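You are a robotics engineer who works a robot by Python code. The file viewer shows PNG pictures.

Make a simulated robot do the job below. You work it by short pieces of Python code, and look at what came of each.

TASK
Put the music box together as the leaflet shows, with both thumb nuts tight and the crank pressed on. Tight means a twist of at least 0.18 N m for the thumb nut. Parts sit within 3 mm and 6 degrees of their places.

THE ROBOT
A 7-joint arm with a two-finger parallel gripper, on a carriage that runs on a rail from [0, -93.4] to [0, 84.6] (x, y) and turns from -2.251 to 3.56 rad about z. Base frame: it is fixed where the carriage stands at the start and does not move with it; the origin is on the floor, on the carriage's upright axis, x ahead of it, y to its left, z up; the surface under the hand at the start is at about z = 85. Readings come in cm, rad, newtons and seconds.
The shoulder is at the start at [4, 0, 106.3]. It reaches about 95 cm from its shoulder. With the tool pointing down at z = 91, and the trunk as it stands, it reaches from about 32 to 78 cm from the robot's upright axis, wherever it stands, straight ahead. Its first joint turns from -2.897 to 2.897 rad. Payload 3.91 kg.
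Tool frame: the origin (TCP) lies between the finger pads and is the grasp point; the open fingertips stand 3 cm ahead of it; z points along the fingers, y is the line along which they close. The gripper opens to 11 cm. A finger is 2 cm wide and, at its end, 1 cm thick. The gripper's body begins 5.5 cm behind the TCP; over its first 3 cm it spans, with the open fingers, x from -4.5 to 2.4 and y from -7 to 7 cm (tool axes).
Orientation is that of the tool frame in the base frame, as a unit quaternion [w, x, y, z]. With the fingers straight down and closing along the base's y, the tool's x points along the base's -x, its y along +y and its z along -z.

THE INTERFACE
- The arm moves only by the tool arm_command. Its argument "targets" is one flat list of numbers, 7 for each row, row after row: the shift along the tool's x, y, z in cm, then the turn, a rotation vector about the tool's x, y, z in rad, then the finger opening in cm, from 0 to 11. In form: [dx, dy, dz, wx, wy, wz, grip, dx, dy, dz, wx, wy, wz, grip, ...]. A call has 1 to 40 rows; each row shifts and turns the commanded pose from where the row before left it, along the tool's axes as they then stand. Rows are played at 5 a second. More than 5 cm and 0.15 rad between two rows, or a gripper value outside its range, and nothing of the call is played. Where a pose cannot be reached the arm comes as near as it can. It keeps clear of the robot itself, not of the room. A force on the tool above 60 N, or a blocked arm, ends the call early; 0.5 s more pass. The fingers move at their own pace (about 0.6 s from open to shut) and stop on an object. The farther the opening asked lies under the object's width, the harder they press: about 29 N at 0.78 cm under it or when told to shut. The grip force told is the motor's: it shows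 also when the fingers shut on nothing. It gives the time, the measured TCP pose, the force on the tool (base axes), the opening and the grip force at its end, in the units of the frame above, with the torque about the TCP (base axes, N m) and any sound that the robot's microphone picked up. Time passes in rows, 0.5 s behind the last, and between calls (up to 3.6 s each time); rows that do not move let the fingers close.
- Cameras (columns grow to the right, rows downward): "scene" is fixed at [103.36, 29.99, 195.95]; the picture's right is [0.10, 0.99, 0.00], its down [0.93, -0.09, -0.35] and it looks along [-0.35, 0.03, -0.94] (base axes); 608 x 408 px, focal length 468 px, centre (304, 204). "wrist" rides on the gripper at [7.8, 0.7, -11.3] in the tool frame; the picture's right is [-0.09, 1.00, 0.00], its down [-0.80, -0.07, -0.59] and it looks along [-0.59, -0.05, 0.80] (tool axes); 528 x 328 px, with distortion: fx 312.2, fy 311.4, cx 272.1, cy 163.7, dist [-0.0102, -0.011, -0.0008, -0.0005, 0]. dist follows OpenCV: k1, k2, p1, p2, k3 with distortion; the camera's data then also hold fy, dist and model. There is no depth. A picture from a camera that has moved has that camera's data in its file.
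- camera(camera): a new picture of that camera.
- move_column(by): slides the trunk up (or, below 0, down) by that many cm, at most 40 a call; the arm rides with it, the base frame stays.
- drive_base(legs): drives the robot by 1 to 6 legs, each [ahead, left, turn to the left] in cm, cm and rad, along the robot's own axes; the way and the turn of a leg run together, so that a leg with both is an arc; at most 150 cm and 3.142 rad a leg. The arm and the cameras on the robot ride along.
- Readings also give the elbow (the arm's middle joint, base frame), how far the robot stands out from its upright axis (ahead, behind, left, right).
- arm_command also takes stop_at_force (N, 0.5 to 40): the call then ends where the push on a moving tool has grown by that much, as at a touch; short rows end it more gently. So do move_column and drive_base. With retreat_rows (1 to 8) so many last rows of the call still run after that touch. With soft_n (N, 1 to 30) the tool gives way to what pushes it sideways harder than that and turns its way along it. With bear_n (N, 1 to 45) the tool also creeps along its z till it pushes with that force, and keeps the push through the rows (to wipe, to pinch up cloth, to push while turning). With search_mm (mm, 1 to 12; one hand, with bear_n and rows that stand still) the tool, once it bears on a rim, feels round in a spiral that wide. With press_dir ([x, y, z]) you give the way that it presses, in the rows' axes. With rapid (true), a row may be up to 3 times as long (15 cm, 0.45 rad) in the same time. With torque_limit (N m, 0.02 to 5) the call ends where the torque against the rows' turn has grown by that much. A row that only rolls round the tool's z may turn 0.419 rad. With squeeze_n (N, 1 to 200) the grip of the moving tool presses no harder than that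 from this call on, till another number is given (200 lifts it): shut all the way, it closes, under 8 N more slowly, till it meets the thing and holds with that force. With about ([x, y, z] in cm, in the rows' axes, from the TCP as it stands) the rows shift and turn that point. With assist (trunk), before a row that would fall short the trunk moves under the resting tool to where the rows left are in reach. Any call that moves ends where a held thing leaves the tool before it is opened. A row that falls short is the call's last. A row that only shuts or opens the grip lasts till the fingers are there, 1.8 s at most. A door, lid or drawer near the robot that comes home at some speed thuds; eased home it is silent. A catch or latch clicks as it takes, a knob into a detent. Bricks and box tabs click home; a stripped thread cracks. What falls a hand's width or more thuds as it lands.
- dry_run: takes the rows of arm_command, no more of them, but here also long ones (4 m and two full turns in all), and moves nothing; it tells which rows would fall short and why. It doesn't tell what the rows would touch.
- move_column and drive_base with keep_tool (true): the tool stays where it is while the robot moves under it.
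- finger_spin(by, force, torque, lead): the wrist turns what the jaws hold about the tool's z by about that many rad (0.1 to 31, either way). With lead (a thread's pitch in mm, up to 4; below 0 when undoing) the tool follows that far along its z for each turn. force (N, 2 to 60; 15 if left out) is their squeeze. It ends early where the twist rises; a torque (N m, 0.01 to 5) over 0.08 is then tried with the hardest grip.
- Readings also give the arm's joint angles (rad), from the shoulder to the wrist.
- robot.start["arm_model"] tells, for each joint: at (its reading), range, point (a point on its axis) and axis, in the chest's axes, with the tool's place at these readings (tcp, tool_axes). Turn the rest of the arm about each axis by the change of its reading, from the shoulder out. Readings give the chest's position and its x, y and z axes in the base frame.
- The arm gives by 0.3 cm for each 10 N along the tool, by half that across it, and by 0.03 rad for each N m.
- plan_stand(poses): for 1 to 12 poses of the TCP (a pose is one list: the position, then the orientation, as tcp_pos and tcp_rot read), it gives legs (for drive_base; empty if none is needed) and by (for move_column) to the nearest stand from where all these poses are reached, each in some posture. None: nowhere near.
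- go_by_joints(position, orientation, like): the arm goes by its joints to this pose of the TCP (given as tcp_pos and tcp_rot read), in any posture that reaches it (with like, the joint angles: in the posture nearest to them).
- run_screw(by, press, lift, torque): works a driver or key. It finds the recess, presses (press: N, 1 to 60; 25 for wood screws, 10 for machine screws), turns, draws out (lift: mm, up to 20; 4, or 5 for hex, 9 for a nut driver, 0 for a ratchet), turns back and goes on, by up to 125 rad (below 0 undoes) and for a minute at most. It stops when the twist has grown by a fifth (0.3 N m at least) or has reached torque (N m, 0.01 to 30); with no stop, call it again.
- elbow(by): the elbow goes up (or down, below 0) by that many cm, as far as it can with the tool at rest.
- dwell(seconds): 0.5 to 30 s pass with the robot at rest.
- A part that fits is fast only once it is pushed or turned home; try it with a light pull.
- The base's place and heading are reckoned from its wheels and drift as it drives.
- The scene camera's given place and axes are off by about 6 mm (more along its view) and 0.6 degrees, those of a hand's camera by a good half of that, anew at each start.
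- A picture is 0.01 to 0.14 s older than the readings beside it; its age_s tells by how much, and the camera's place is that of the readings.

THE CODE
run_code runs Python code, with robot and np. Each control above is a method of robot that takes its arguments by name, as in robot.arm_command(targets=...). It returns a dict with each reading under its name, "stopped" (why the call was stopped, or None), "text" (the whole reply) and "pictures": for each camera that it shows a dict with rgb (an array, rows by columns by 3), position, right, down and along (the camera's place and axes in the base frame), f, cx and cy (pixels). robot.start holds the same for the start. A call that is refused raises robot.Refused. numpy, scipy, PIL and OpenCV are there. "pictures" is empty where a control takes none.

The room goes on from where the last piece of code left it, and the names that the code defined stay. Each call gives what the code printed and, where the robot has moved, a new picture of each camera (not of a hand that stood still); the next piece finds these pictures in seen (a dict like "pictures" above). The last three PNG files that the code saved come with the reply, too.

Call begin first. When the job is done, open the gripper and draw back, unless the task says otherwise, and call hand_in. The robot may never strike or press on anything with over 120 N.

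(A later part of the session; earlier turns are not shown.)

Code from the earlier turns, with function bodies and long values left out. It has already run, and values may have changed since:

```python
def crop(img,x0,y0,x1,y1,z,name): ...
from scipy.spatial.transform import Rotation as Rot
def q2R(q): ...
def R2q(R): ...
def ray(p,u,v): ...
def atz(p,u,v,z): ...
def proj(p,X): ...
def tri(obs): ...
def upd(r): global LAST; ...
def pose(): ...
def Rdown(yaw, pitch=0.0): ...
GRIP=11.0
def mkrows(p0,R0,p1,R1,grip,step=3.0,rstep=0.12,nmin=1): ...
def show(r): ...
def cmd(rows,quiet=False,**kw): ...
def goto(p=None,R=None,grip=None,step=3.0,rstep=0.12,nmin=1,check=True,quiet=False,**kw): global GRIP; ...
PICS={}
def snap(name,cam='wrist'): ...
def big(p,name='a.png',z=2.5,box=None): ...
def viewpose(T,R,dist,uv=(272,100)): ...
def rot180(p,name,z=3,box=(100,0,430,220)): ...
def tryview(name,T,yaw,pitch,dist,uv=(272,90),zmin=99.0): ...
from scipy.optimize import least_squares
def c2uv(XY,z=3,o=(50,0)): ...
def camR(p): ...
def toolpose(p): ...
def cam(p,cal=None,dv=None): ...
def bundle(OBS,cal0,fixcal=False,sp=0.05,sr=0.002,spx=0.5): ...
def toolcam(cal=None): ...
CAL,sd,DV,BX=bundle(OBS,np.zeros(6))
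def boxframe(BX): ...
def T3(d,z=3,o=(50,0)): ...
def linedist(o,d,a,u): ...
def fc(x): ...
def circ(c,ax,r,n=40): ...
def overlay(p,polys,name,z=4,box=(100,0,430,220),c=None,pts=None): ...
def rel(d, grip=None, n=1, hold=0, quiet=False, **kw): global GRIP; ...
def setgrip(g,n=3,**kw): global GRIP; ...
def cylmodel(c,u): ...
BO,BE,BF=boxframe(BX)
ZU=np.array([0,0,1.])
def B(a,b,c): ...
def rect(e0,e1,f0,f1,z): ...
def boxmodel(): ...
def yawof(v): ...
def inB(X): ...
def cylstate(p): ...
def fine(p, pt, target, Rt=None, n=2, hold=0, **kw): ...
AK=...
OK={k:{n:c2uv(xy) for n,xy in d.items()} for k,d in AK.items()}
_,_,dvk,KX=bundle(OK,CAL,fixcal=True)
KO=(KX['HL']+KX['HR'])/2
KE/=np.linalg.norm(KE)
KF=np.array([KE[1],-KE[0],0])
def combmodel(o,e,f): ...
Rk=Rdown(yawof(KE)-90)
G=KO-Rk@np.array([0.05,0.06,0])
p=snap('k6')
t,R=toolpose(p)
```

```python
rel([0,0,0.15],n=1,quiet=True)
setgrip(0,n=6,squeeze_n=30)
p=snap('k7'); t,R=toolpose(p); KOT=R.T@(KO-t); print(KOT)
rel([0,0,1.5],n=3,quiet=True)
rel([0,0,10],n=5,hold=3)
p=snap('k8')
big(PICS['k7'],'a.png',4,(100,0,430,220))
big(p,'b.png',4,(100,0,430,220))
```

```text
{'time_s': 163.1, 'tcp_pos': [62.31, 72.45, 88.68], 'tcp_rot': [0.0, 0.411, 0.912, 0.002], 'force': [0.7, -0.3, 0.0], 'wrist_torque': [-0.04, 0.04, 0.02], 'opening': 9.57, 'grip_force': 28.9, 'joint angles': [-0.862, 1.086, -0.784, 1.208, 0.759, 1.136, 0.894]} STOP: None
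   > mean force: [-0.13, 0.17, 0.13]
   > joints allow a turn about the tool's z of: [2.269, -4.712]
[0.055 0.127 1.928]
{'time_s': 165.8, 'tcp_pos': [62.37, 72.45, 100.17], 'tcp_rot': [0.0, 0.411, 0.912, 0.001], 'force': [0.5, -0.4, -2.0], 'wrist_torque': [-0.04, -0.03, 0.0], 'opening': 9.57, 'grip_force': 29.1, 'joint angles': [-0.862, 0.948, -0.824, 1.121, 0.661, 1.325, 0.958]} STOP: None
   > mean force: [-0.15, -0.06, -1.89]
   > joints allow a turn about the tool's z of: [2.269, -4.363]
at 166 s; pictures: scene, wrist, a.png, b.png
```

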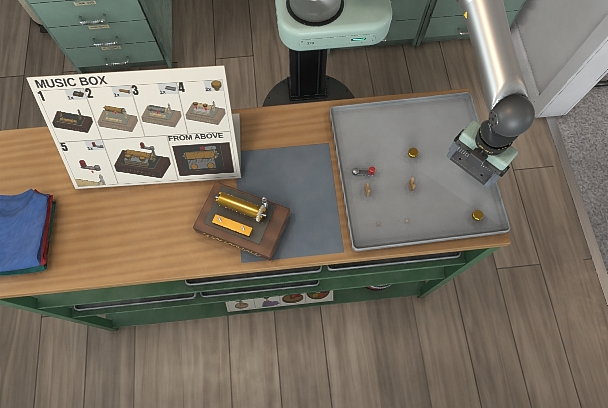

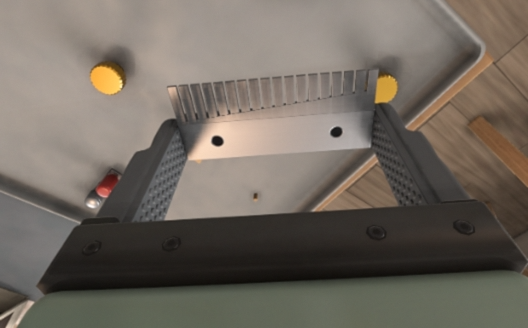

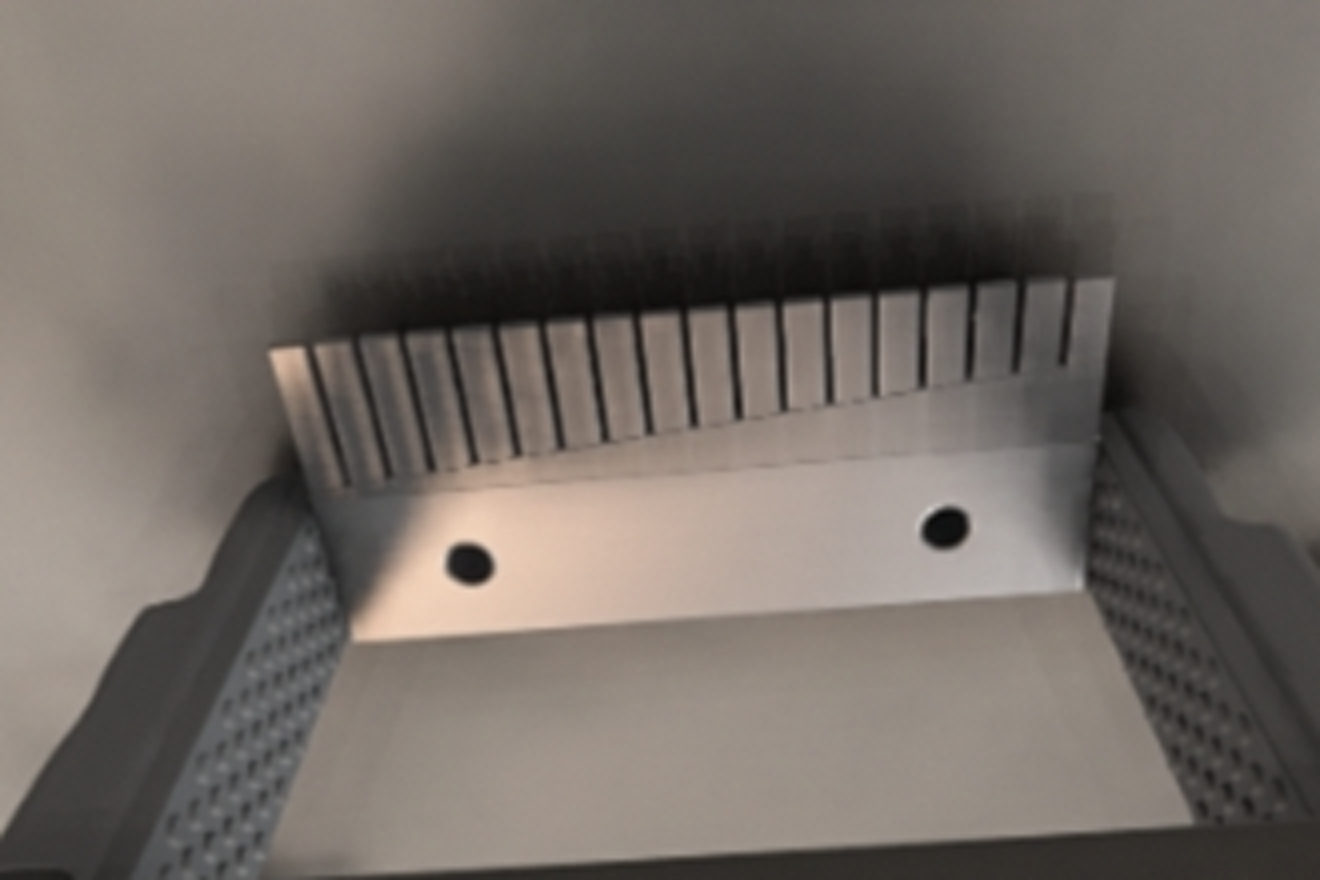

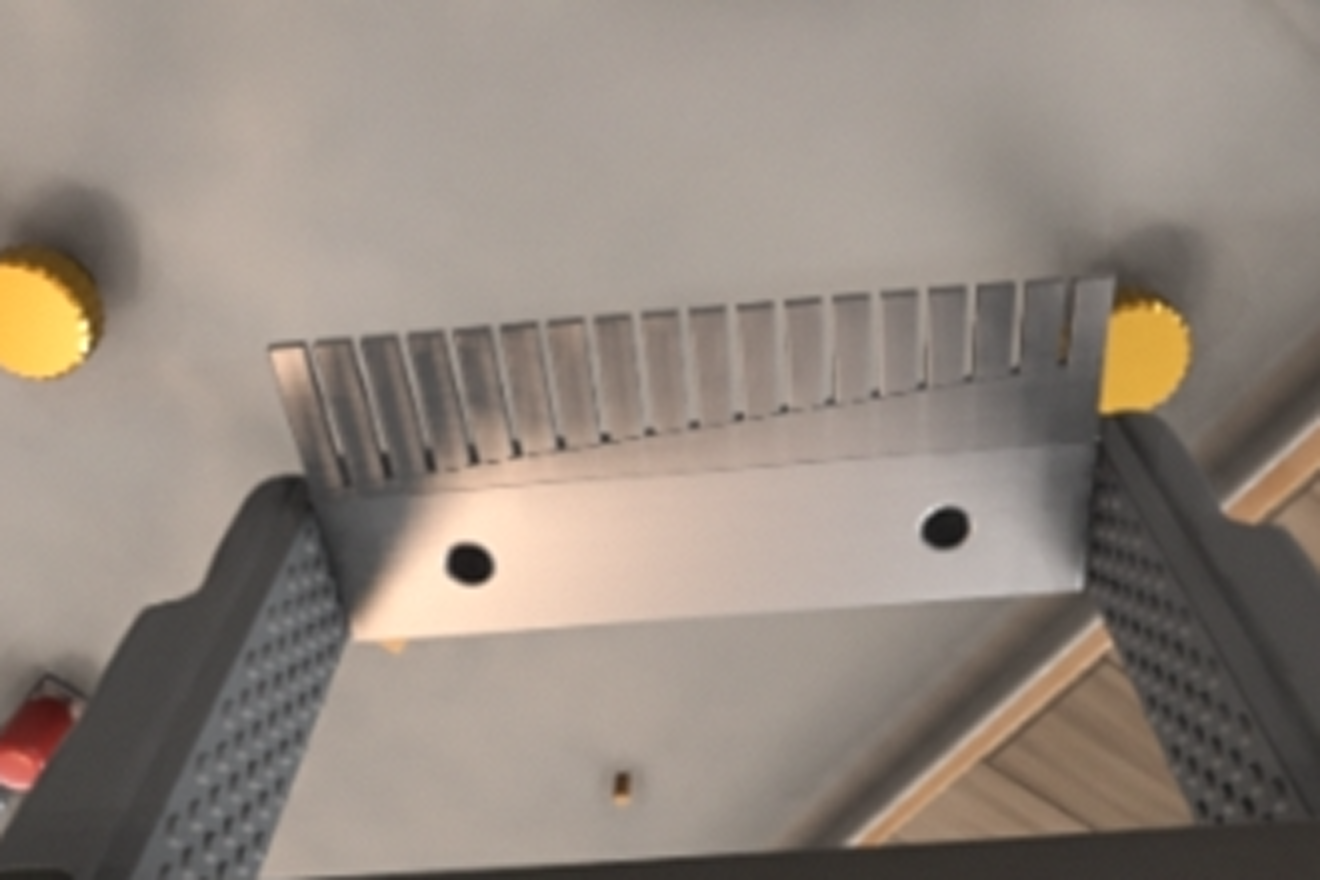

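```python
tc=toolcam()
def z4(xy): return c2uv(xy,4,(100,0))
for z in (1.85,1.95,2.05):
    a,b=atz(tc,*z4((470,564)),z),atz(tc,*z4((945.5,527)),z)
    print(z,a,b,np.linalg.norm(a-b),[atz(tc,*z4(q),z) for q in [(353,641),(1084,589),(268,349),(1116,277)]])
a,b=atz(tc,*z4((470,564)),1.93),atz(tc,*z4((945.5,527)),1.93)
KOT=(a+b)/2; KET=(b-a)/np.linalg.norm(b-a); print(KOT,KET)
dy=np.degrees(np.arctan2(KET[0],KET[1])); print(dy)
Rc=Rdown(yawof(BE)-90); print(Rc@KET,BE)
goto([62,45,103],Rdown(-35),quiet=True)
T=B(0,0.3,7.0)-Rc@KOT; print(T)
goto(T+[0,0,2],Rc,quiet=True)
goto(T,Rc,step=1)
def combstate(p,dv=None):
    t,R=toolpose(p)
    if dv is not None: t=t+dv[:3]; R=Rot.from_rotvec(dv[3:]).as_matrix()@R
    c=t+R@KOT; u=R@KET
    print('centre',inB(c),'L',inB(c-3*u),'R',inB(c+3*u),' by tcp_pos:',inB(pose()[0]+pose()[1]@KOT)); return inB(c)
p=snap('e1'); combstate(p); overlay(p,boxmodel(),'a.png')
```

```text
1.85 [ 0.211 -2.872  1.85 ] [0.247 3.008 1.85 ] 5.880275575096271 [array([-0.832, -4.622,  1.85 ]), array([-0.814,  4.782,  1.85 ]), array([ 3.197, -4.572,  1.85 ]), array([3.219, 4.727, 1.85 ])]
1.95 [ 0.15  -2.899  1.95 ] [0.186 3.026 1.95 ] 5.924934753528802 [array([-0.902, -4.662,  1.95 ]), array([-0.883,  4.813,  1.95 ]), array([ 3.159, -4.612,  1.95 ]), array([3.18 , 4.758, 1.95 ])]
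2.05 [ 0.089 -2.925  2.05 ] [0.125 3.044 2.05 ] 5.969593931961335 [array([-0.971, -4.702,  2.05 ]), array([-0.952,  4.845,  2.05 ]), array([ 3.12 , -4.652,  2.05 ]), array([3.142, 4.789, 2.05 ])]
[0.18  0.065 1.93 ] [0.006 1.    0.   ]
0.34984476514451845
[0.453 0.891 0.   ] [0.459 0.889 0.   ]
[68.431 16.275 99.371]
{'time_s': 171.5, 'tcp_pos': [68.66, 16.36, 99.61], 'tcp_rot': [0.0, 0.237, 0.971, 0.0], 'force': [0.0, -0.3, -1.4], 'wrist_torque': [0.02, -0.02, -0.01], 'opening': 9.57, 'grip_force': 28.7, 'joint angles': [0.141, 1.094, -0.752, 0.763, 0.656, 1.457, -0.161]} STOP: None
   > joints allow a turn about the tool's z of: [3.316, -2.967]
centre [0.155 0.413 7.184] L [-2.845  0.431  7.184] R [3.155 0.394 7.184]  by tcp_pos: [0.181 0.465 7.239]
at 171 s; pictures: scene, wrist, a.png
```

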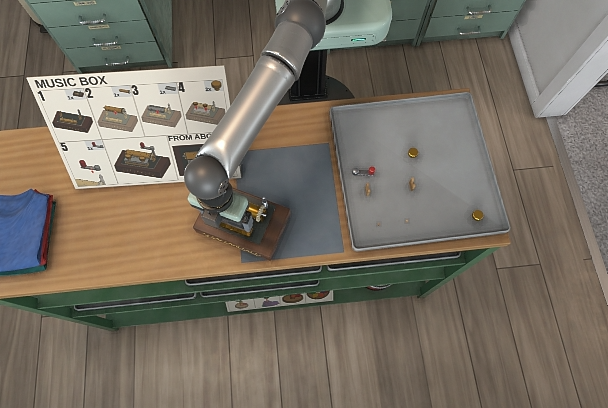

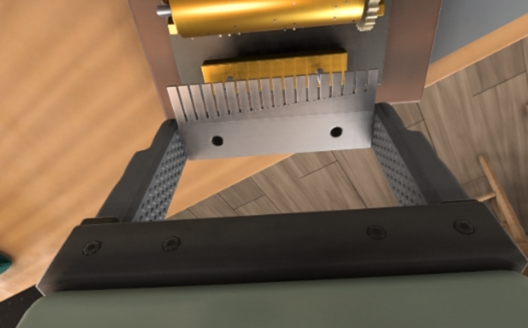

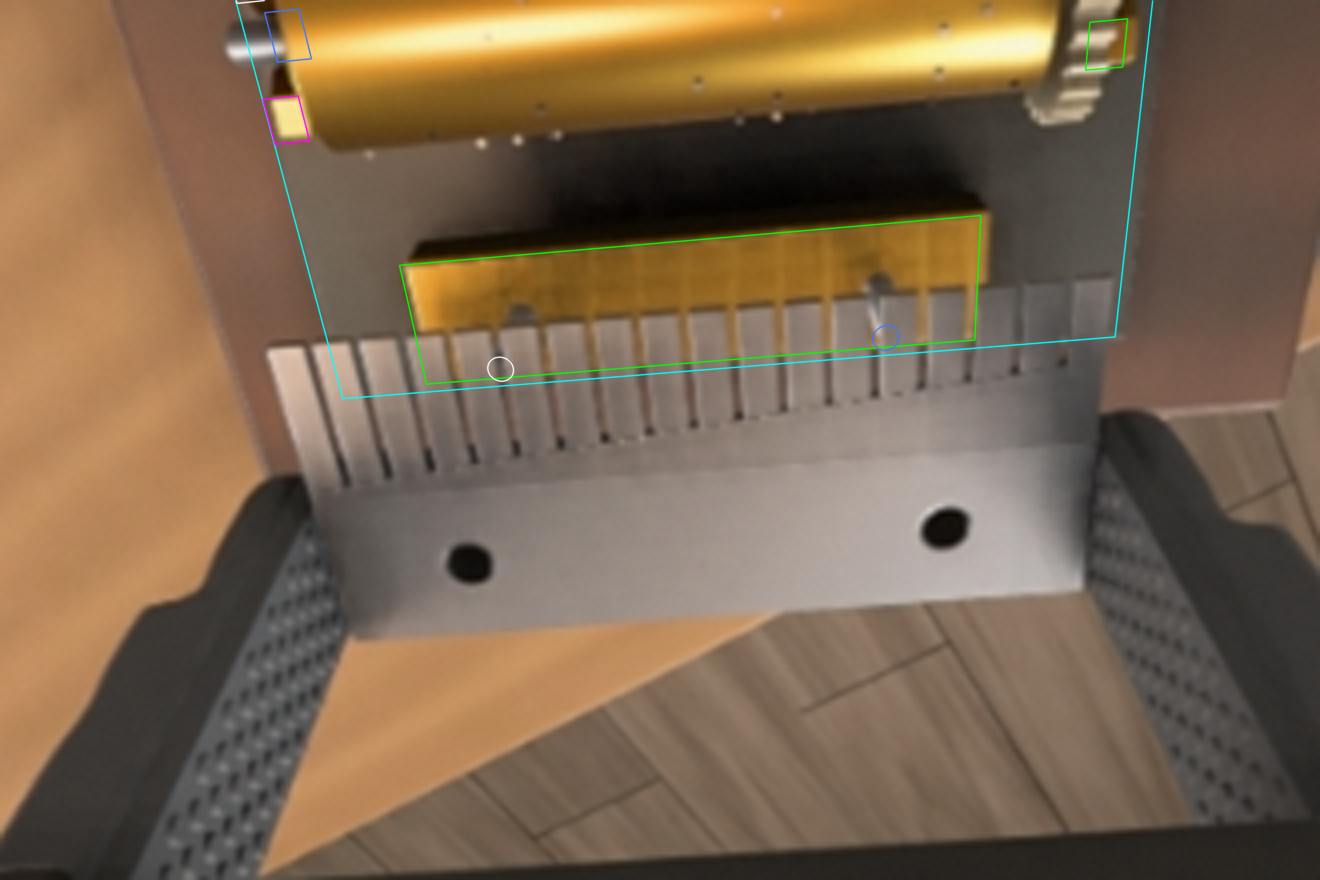

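```python
a,b=atz(tc,*z4((470,564)),2.04),atz(tc,*z4((945.5,527)),2.04)
KOT=(a+b)/2; KET=(b-a)/np.linalg.norm(b-a); print(KOT,KET)
def fitpose(p,pts,spx=0.4):
    X=np.array([x for x,_ in pts]); uv=np.array([u for _,u in pts])
    f=lambda dv: np.concatenate([((proj(cam(p,None,dv),X)-uv)/spx).ravel(),dv/np.array([.08]*3+[.002]*3)])
    o=least_squares(f,np.zeros(6)); print('dv',o.x,'res',(proj(cam(p,None,o.x),X)-uv).round(1).tolist()); return o.x
dv=fitpose(p,[(BX['BLN'],z4((406,265))),(BX['BRN'],z4((990,211))),(BX['LF'],z4((290,118)))])
c=combstate(p,dv)
Rc=Rdown(yawof(BE)-90+0.35)
t,R=toolpose(p); t=t+dv[:3]; R=Rot.from_rotvec(dv[3:]).as_matrix()@R
cmd(mkrows(t,R,B(0,0,5.8)-Rc@KOT,Rc,GRIP,nmin=3),stop_at_force=3)
p=snap('e2'); combstate(p); overlay(p,boxmodel(),'a.png')
```

```text
[0.113 0.06  2.04 ] [0.006 1.    0.   ]
dv [-0.019 -0.12  -0.07  -0.001 -0.    -0.002] res [[-0.2, -0.3], [-0.3, 0.4], [0.3, -0.1]]
centre [0.034 0.519 7.004] L [-2.966  0.533  7.005] R [3.034 0.506 7.002]  by tcp_pos: [0.176 0.532 7.129]
{'time_s': 172.5, 'tcp_pos': [68.25, 16.7, 98.18], 'tcp_rot': [-0.001, 0.232, 0.973, 0.001], 'force': [-0.2, -0.8, -2.3], 'wrist_torque': [-0.06, -0.01, 0.01], 'opening': 9.57, 'grip_force': 29.0, 'joint angles': [0.12, 1.082, -0.749, 0.827, 0.654, 1.412, -0.185]} STOP: None
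   > joints allow a turn about the tool's z of: [3.316, -2.967]
centre [0.147 0.036 5.858] L [-2.853  0.076  5.859] R [ 3.146 -0.003  5.858]  by tcp_pos: [0.292 0.006 5.699]
at 172 s; pictures: scene, wrist, a.png
```

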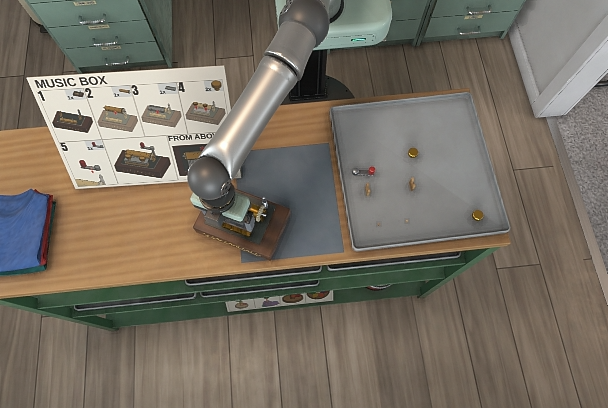

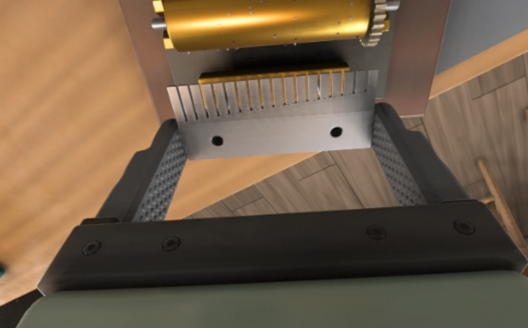

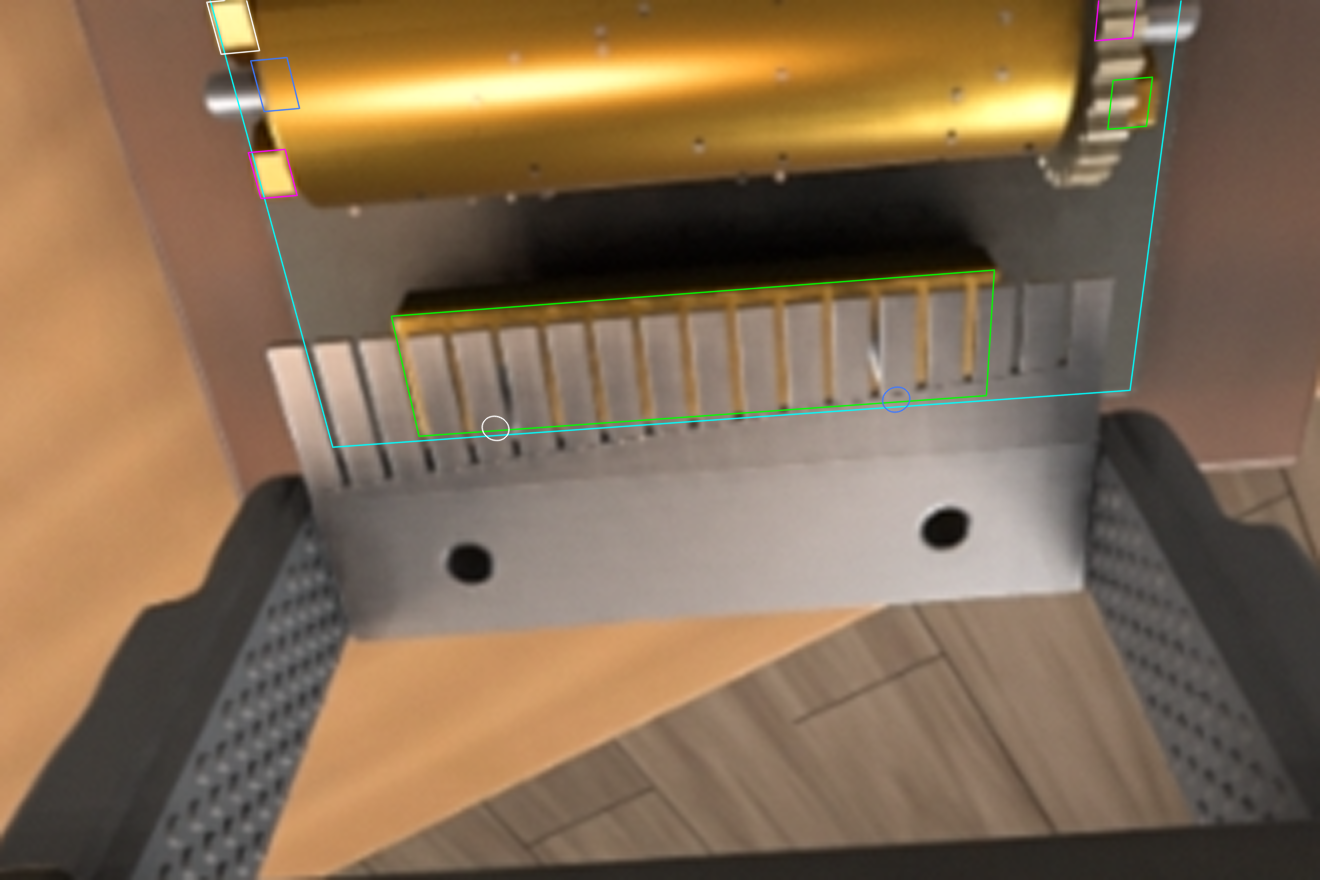

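```python
dv=fitpose(p,[(BX['BLN'],z4((394,317))),(BX['BRN'],z4((998,270))),(BX['LF'],z4((274,174))),(BX['LN'],z4((234,27)))])
c=combstate(p,dv)
Rc=Rdown(yawof(BE)-90-0.35)
def finedv(p,dv,pt,target,Rt,n=3,**kw):
    t,R=toolpose(p); t=t+dv[:3]; R=Rot.from_rotvec(dv[3:]).as_matrix()@R
    return cmd(mkrows(t,R,np.array(target)-Rt@pt,Rt,GRIP,nmin=n),**kw)
finedv(p,dv,KOT,B(0,0,3.55),Rc,n=5,stop_at_force=3)
p=snap('e3'); combstate(p); overlay(p,boxmodel(),'a.png')
```

```text
dv [-0.019 -0.04  -0.042 -0.     0.    -0.   ] res [[-0.1, -0.0], [-0.1, 0.0], [0.0, -0.1], [0.1, 0.0]]
centre [0.103 0.038 5.816] L [-2.897  0.077  5.818] R [ 3.102 -0.     5.815]  by tcp_pos: [0.292 0.006 5.699]
{'time_s': 174.0, 'tcp_pos': [68.09, 16.51, 96.12], 'tcp_rot': [-0.001, 0.237, 0.971, 0.001], 'force': [-0.6, 0.8, -1.4], 'wrist_torque': [0.04, 0.02, -0.01], 'opening': 9.57, 'grip_force': 28.9, 'joint angles': [0.115, 1.098, -0.738, 0.864, 0.658, 1.367, -0.19]} STOP: None
   > joints allow a turn about the tool's z of: [3.316, -3.142]
centre [-0.02  -0.141  3.601] L [-3.02  -0.13   3.607] R [ 2.98  -0.152  3.595]  by tcp_pos: [ 0.051 -0.048  3.639]
at 174 s; pictures: scene, wrist, a.png
```

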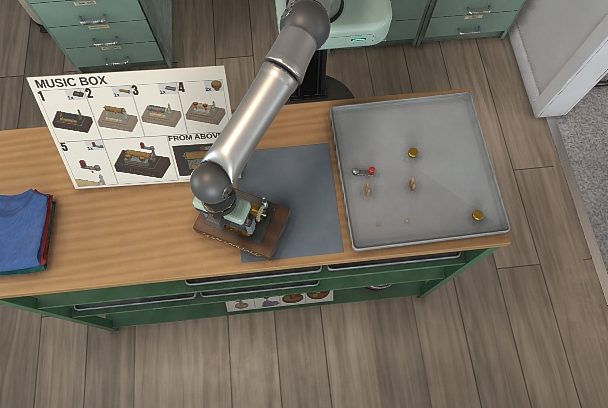

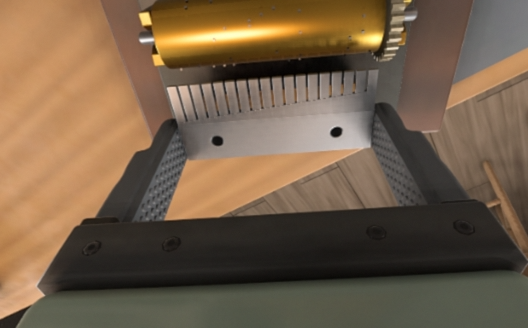

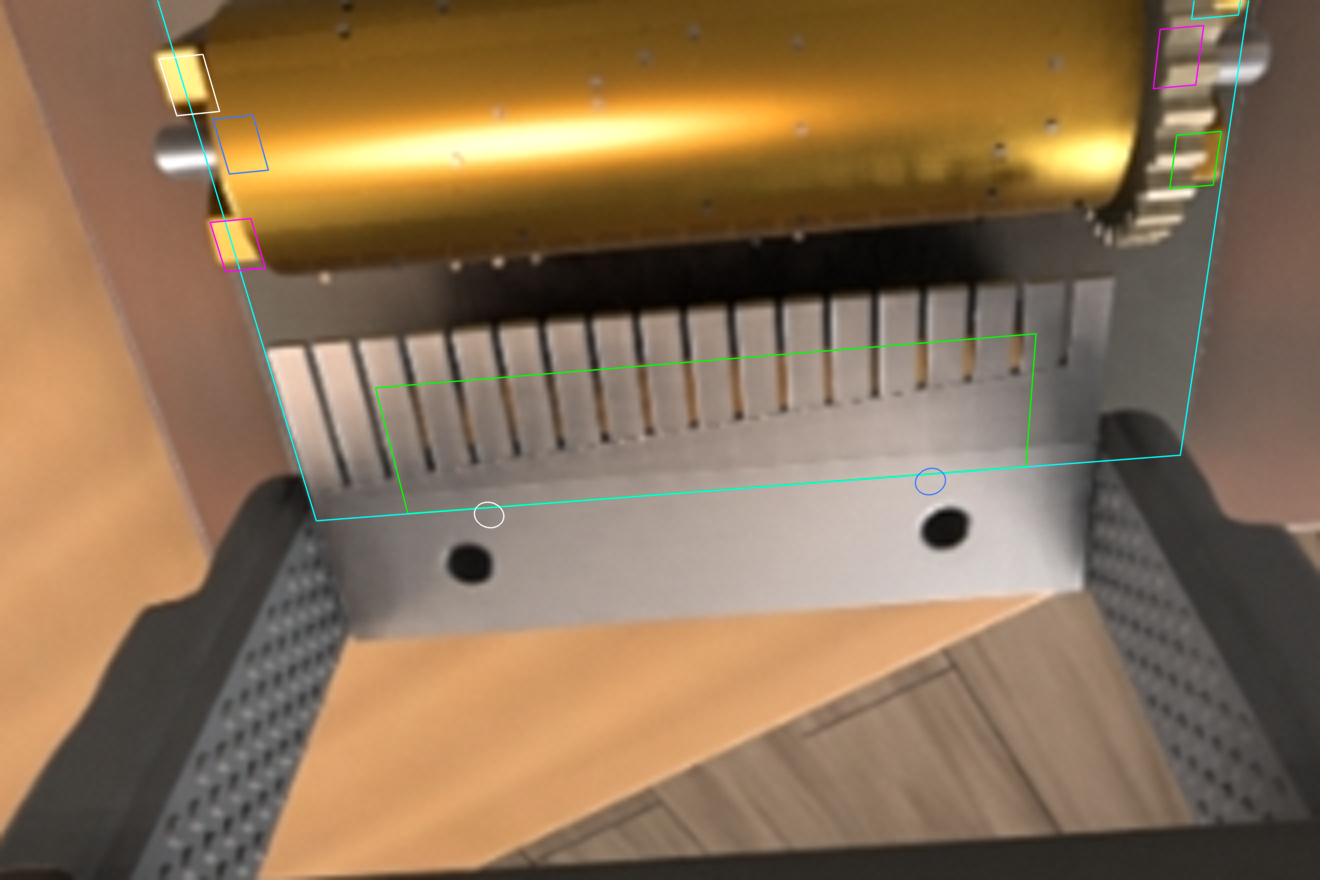

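```python
dv=fitpose(p,[(BX['LF'],z4((234,238))),(BX['LN'],z4((183,76)))])
c=combstate(p,dv)
r=rel(-0.02*BE+0.03*BF-1.2*ZU,n=10,stop_at_force=3)
p=snap('e4'); combstate(p); overlay(p,boxmodel(),'a.png')
```

```text
dv [ 0.089 -0.035 -0.018 -0.    -0.     0.   ] res [[-0.2, -0.2], [0.2, 0.3]]
centre [-0.01  -0.045  3.583] L [-3.01  -0.034  3.589] R [ 2.99  -0.057  3.577]  by tcp_pos: [ 0.051 -0.048  3.639]
{'time_s': 176.3, 'tcp_pos': [68.0, 16.46, 94.82], 'tcp_rot': [-0.001, 0.237, 0.971, 0.001], 'force': [-0.2, 1.0, -1.5], 'wrist_torque': [0.0, 0.01, -0.01], 'opening': 9.57, 'grip_force': 29.0, 'joint angles': [0.113, 1.108, -0.731, 0.88, 0.66, 1.342, -0.194]} STOP: None
   > joints allow a turn about the tool's z of: [3.316, -3.142]
centre [-0.008  0.004  2.342] L [-3.008  0.016  2.339] R [ 2.992 -0.009  2.344]  by tcp_pos: [-0.035 -0.105  2.339]
at 176 s; pictures: scene, wrist, a.png
```

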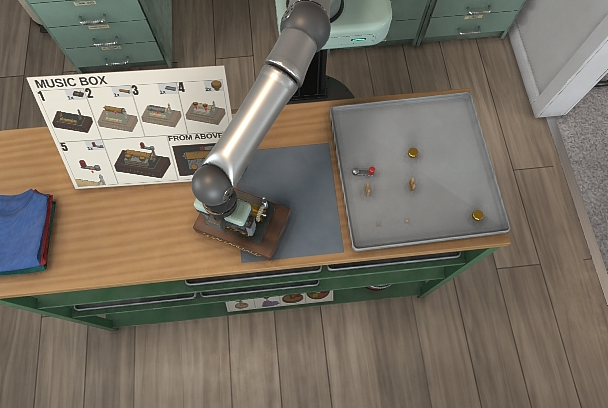

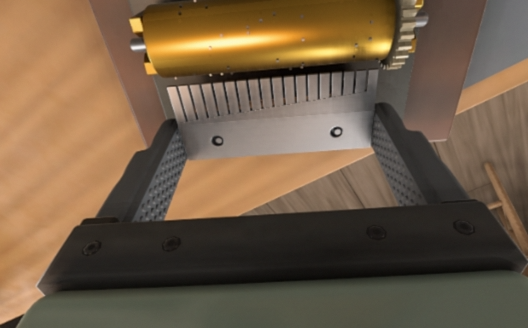

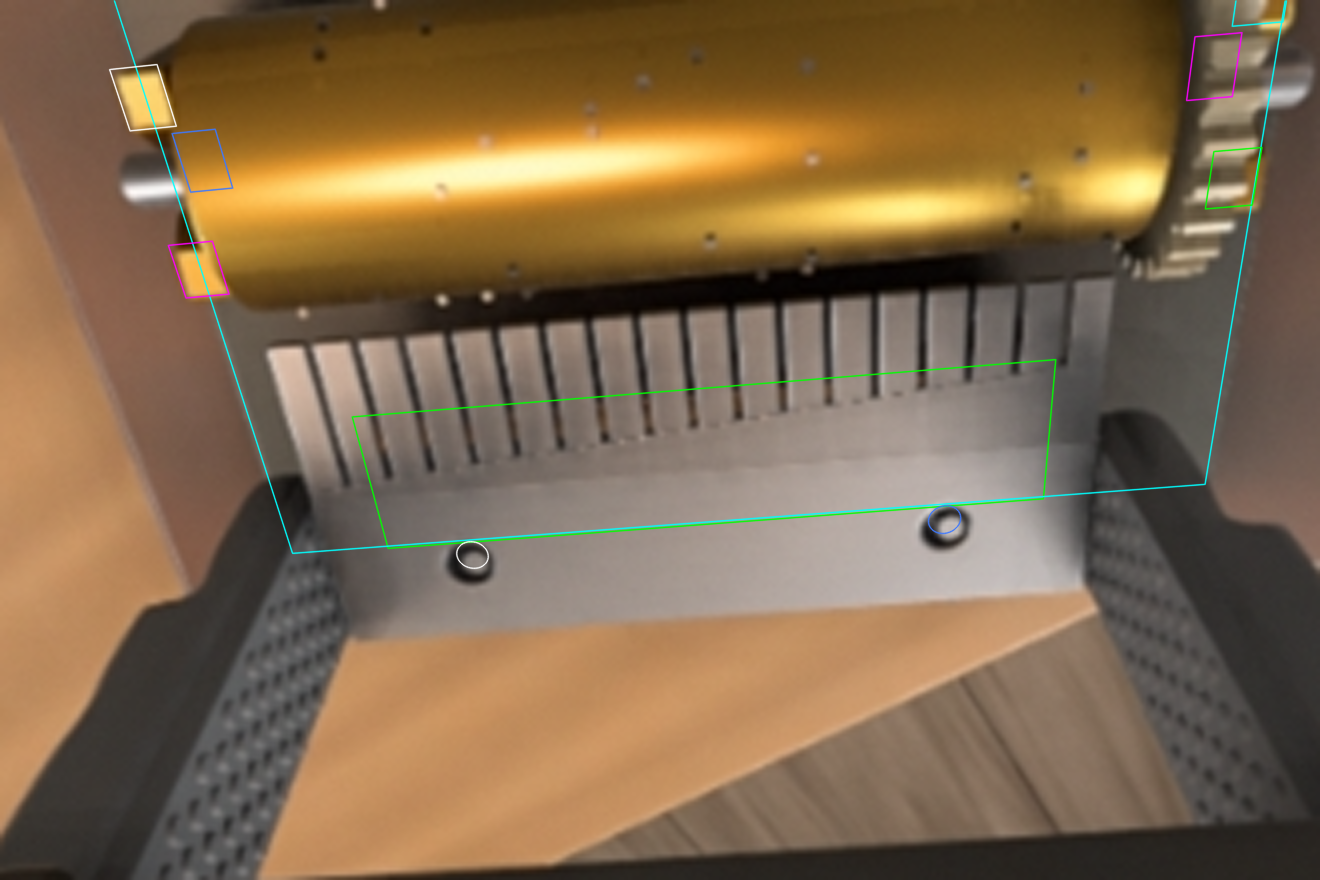

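```python
r=rel(-1.6*ZU,n=13,stop_at_force=4)
p=snap('e5'); combstate(p); overlay(p,boxmodel(),'a.png')
print(robot.dwell(seconds=1)['mean force'])
```

```text
{'time_s': 179.2, 'tcp_pos': [68.01, 16.49, 93.78], 'tcp_rot': [-0.001, 0.237, 0.971, 0.001], 'force': [-0.4, 0.0, -2.5], 'wrist_torque': [-0.01, -0.01, -0.02], 'opening': 9.57, 'grip_force': 29.4, 'joint angles': [0.113, 1.115, -0.724, 0.892, 0.66, 1.323, -0.197]} STOP: stopped in row 12: the force on the tool changed by as much as was asked; the commanded pose now lies on the row's line, as far along as the tool got
   > joints allow a turn about the tool's z of: [3.316, -3.142]
   > stopped in row 12: the force on the tool changed by as much as was asked; the commanded pose now lies on the row's line, as far along as the tool got
centre [-0.149  0.009  1.386] L [-3.149  0.02   1.382] R [ 2.851 -0.002  1.39 ]  by tcp_pos: [-0.003 -0.11   1.299]
[0.22, -0.01, -1.88]
at 180 s; pictures: scene, wrist, a.png
```

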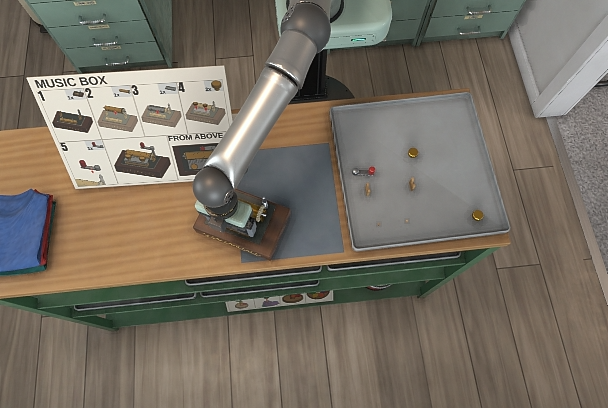

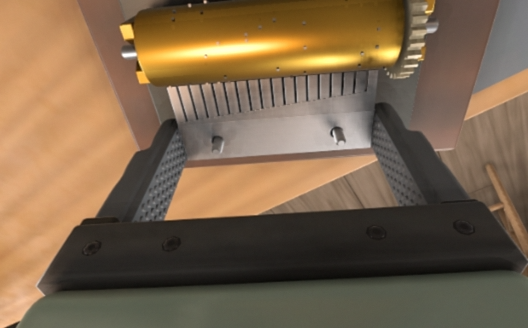

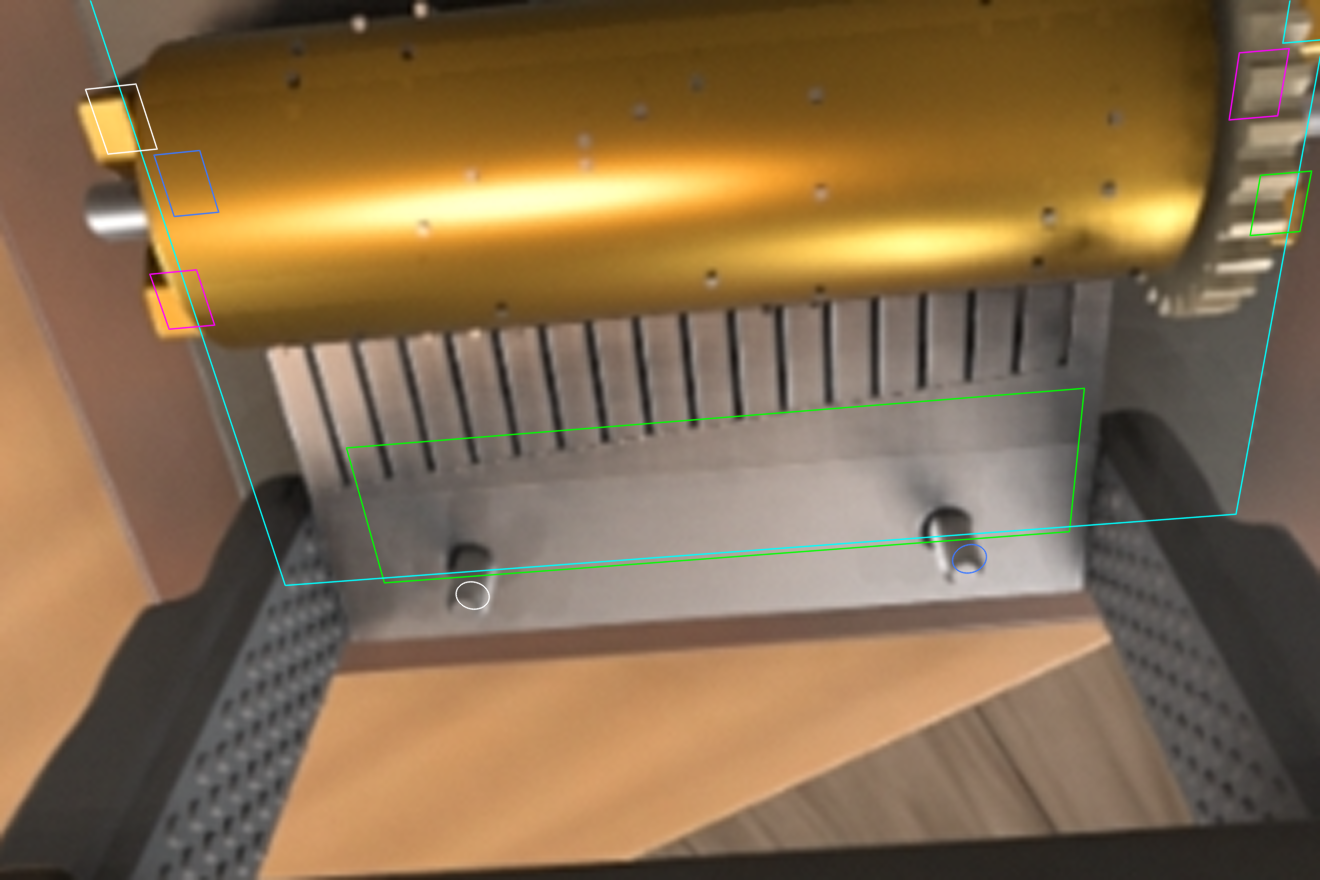

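```python
for i in range(3):
    r=rel(-0.08*ZU,n=1,hold=4)
    if r['mean force'][2]>-0.3: break
p=snap('e6'); combstate(p)
```

```text
{'time_s': 181.3, 'tcp_pos': [68.02, 16.48, 93.77], 'tcp_rot': [-0.001, 0.236, 0.972, 0.002], 'force': [-0.4, -0.4, 0.6], 'wrist_torque': [0.03, -0.01, 0.0], 'opening': 9.57, 'grip_force': 28.6, 'joint angles': [0.113, 1.117, -0.723, 0.89, 0.661, 1.321, -0.199]} STOP: None
   > mean force: [-0.31, 0.05, -0.81]
   > joints allow a turn about the tool's z of: [3.316, -3.142]
{'time_s': 182.4, 'tcp_pos': [68.02, 16.47, 93.77], 'tcp_rot': [0.0, 0.236, 0.972, 0.002], 'force': [-0.2, -0.8, 2.5], 'wrist_torque': [0.11, -0.1, 0.01], 'opening': 9.57, 'grip_force': 28.8, 'joint angles': [0.115, 1.115, -0.723, 0.892, 0.661, 1.319, -0.199]} STOP: None
   > mean force: [-0.47, -0.13, 2.26]
   > joints allow a turn about the tool's z of: [3.316, -3.142]
centre [-0.053 -0.069  1.408] L [-3.053 -0.054  1.403] R [ 2.947 -0.085  1.413]  by tcp_pos: [-0.012 -0.089  1.289]
at 182 s; pictures: scene, wrist
```

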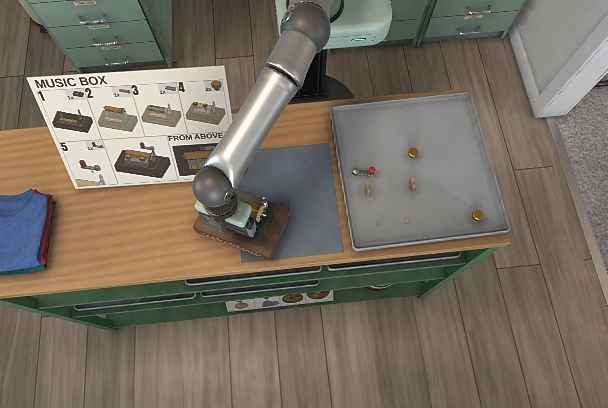

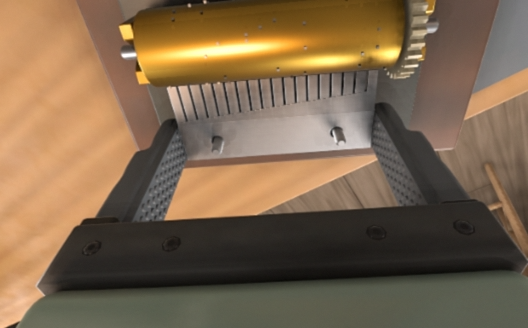

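```python
setgrip(10.6,n=4,quiet=True)
rel([0,0,8],n=5,quiet=True)
setgrip(11,n=2,quiet=True)
goto([66,18,102],Rdown(-100),quiet=True)
p=tryview('e7',B(0,-1.5,1),-117,0,23,(272,100)); overlay(p,boxmodel()[:2]+combmodel(B(0,0,1.2),BE,BF),'a.png')
p=tryview('e8',B(0,-1.5,1),-195,-10,23,(272,100)); overlay(p,boxmodel()[:2]+combmodel(B(0,0,1.2),BE,BF),'b.png')
big(p,'c.png',6,(170,20,380,150))
```

```text
e7 [ 67.636  18.838 101.005]
e8 [ 70.035  16.236 100.538]
DRY: would fall short: row 9, 10, 11, 12 (row 9: the arm is stretched; short by 0.3 cm and 0.07 rad; no clear posture reaches the last pose from here; it does with the tool turned by [-0.14, -0.506, 0.0] rad about the base axes; with assist the robot looks for a place from which the rows are in reach)
Traceback (most recent call last):
  File "code37", line 7, in <module>
    p=tryview('e8',B(0,-1.5,1),-195,-10,23,(272,100)); overlay(p,boxmodel()[:2]+combmodel(B(0,0,1.2),BE,BF),'b.png')
                                                       ~~~~~~~^^^^^^^^^^^^^^^^^^^^^^^^^^^^^^^^^^^^^^^^^^^^^^^^^^^^^^
  File "code17", line 14, in overlay
    img=cv2.resize(np.ascontiguousarray(p['rgb'][box[1]:box[3],box[0]:box[2]]),None,fx=z,fy=z,interpolation=cv2.INTER_CUBIC)
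                                        ~^^^^^^^
TypeError: 'NoneType' object is not subscriptable
at 190 s; pictures: scene, wrist, a.png
```

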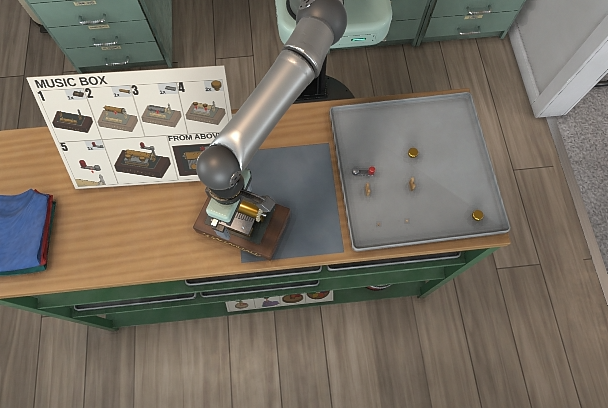

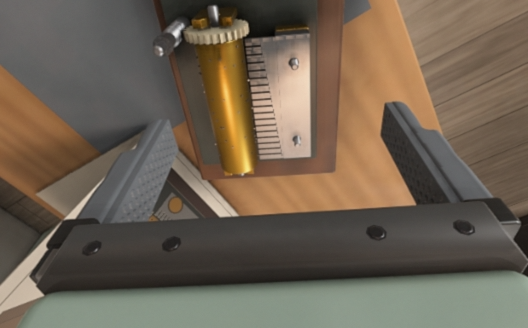

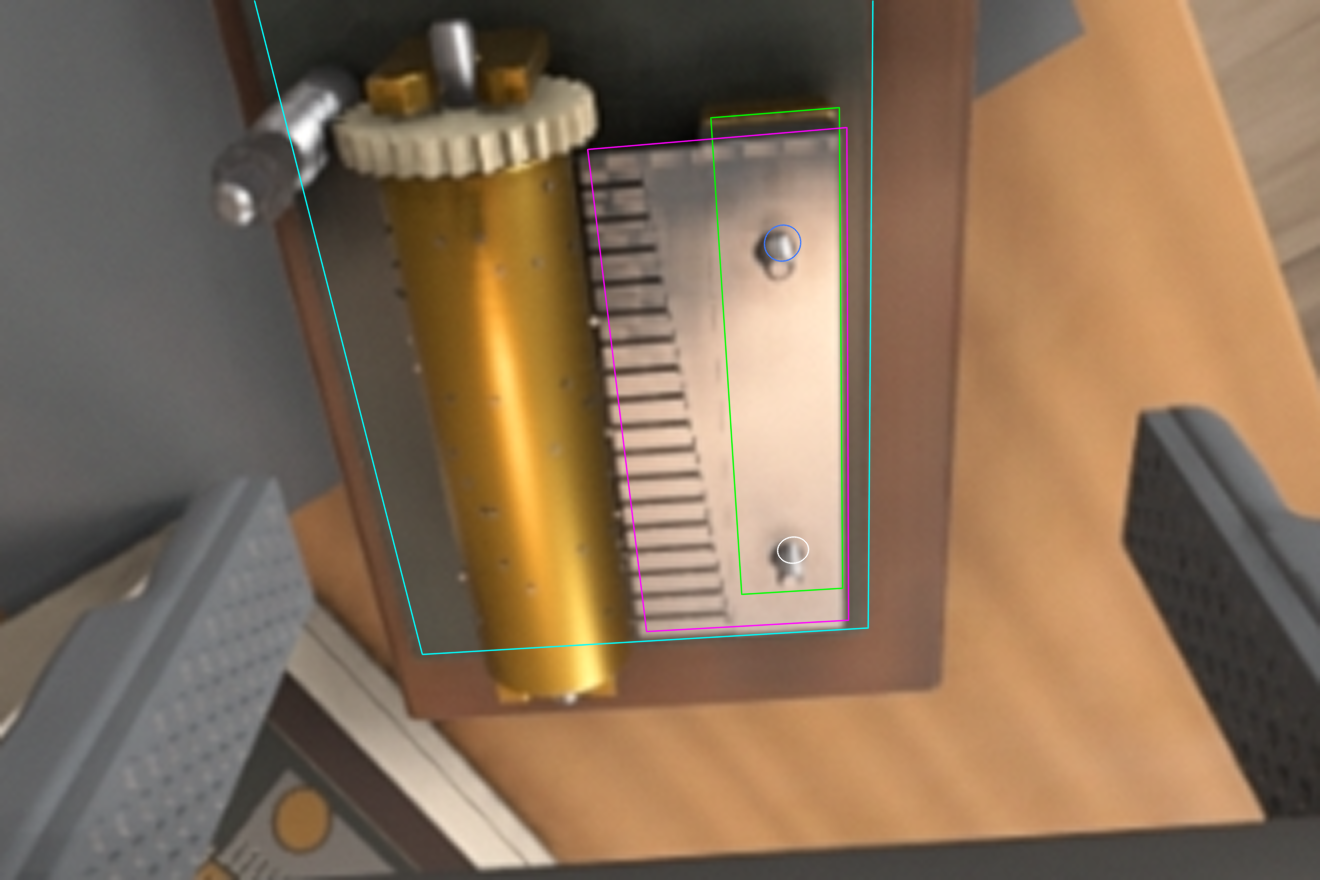

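```python
p=tryview('e8',B(0,-1.5,1),-195,0,23,(272,100)); overlay(p,boxmodel()[:2]+combmodel(B(0,0,1.2),BE,BF),'a.png')
goto([64,22,104],Rdown(-100),quiet=True)
goto([54,55,102],Rdown(-30),quiet=True)
N1=np.array([52.26,63.5,87.0])
p=tryview('n1a',N1,0,-25,19,(272,90),zmin=91.5); big(p,'b.png',8,(200,30,350,140))
p=tryview('n1b',N1,-90,0,19,(272,90),zmin=91.5); big(p,'c.png',8,(200,30,350,140))
```

```text
e8 [ 68.458  16.659 101.005]
n1a [49.978 63.421 92.746]
n1b [52.181 63.14  93.172]
at 205 s; pictures: scene, wrist, a.png, b.png, c.png
```

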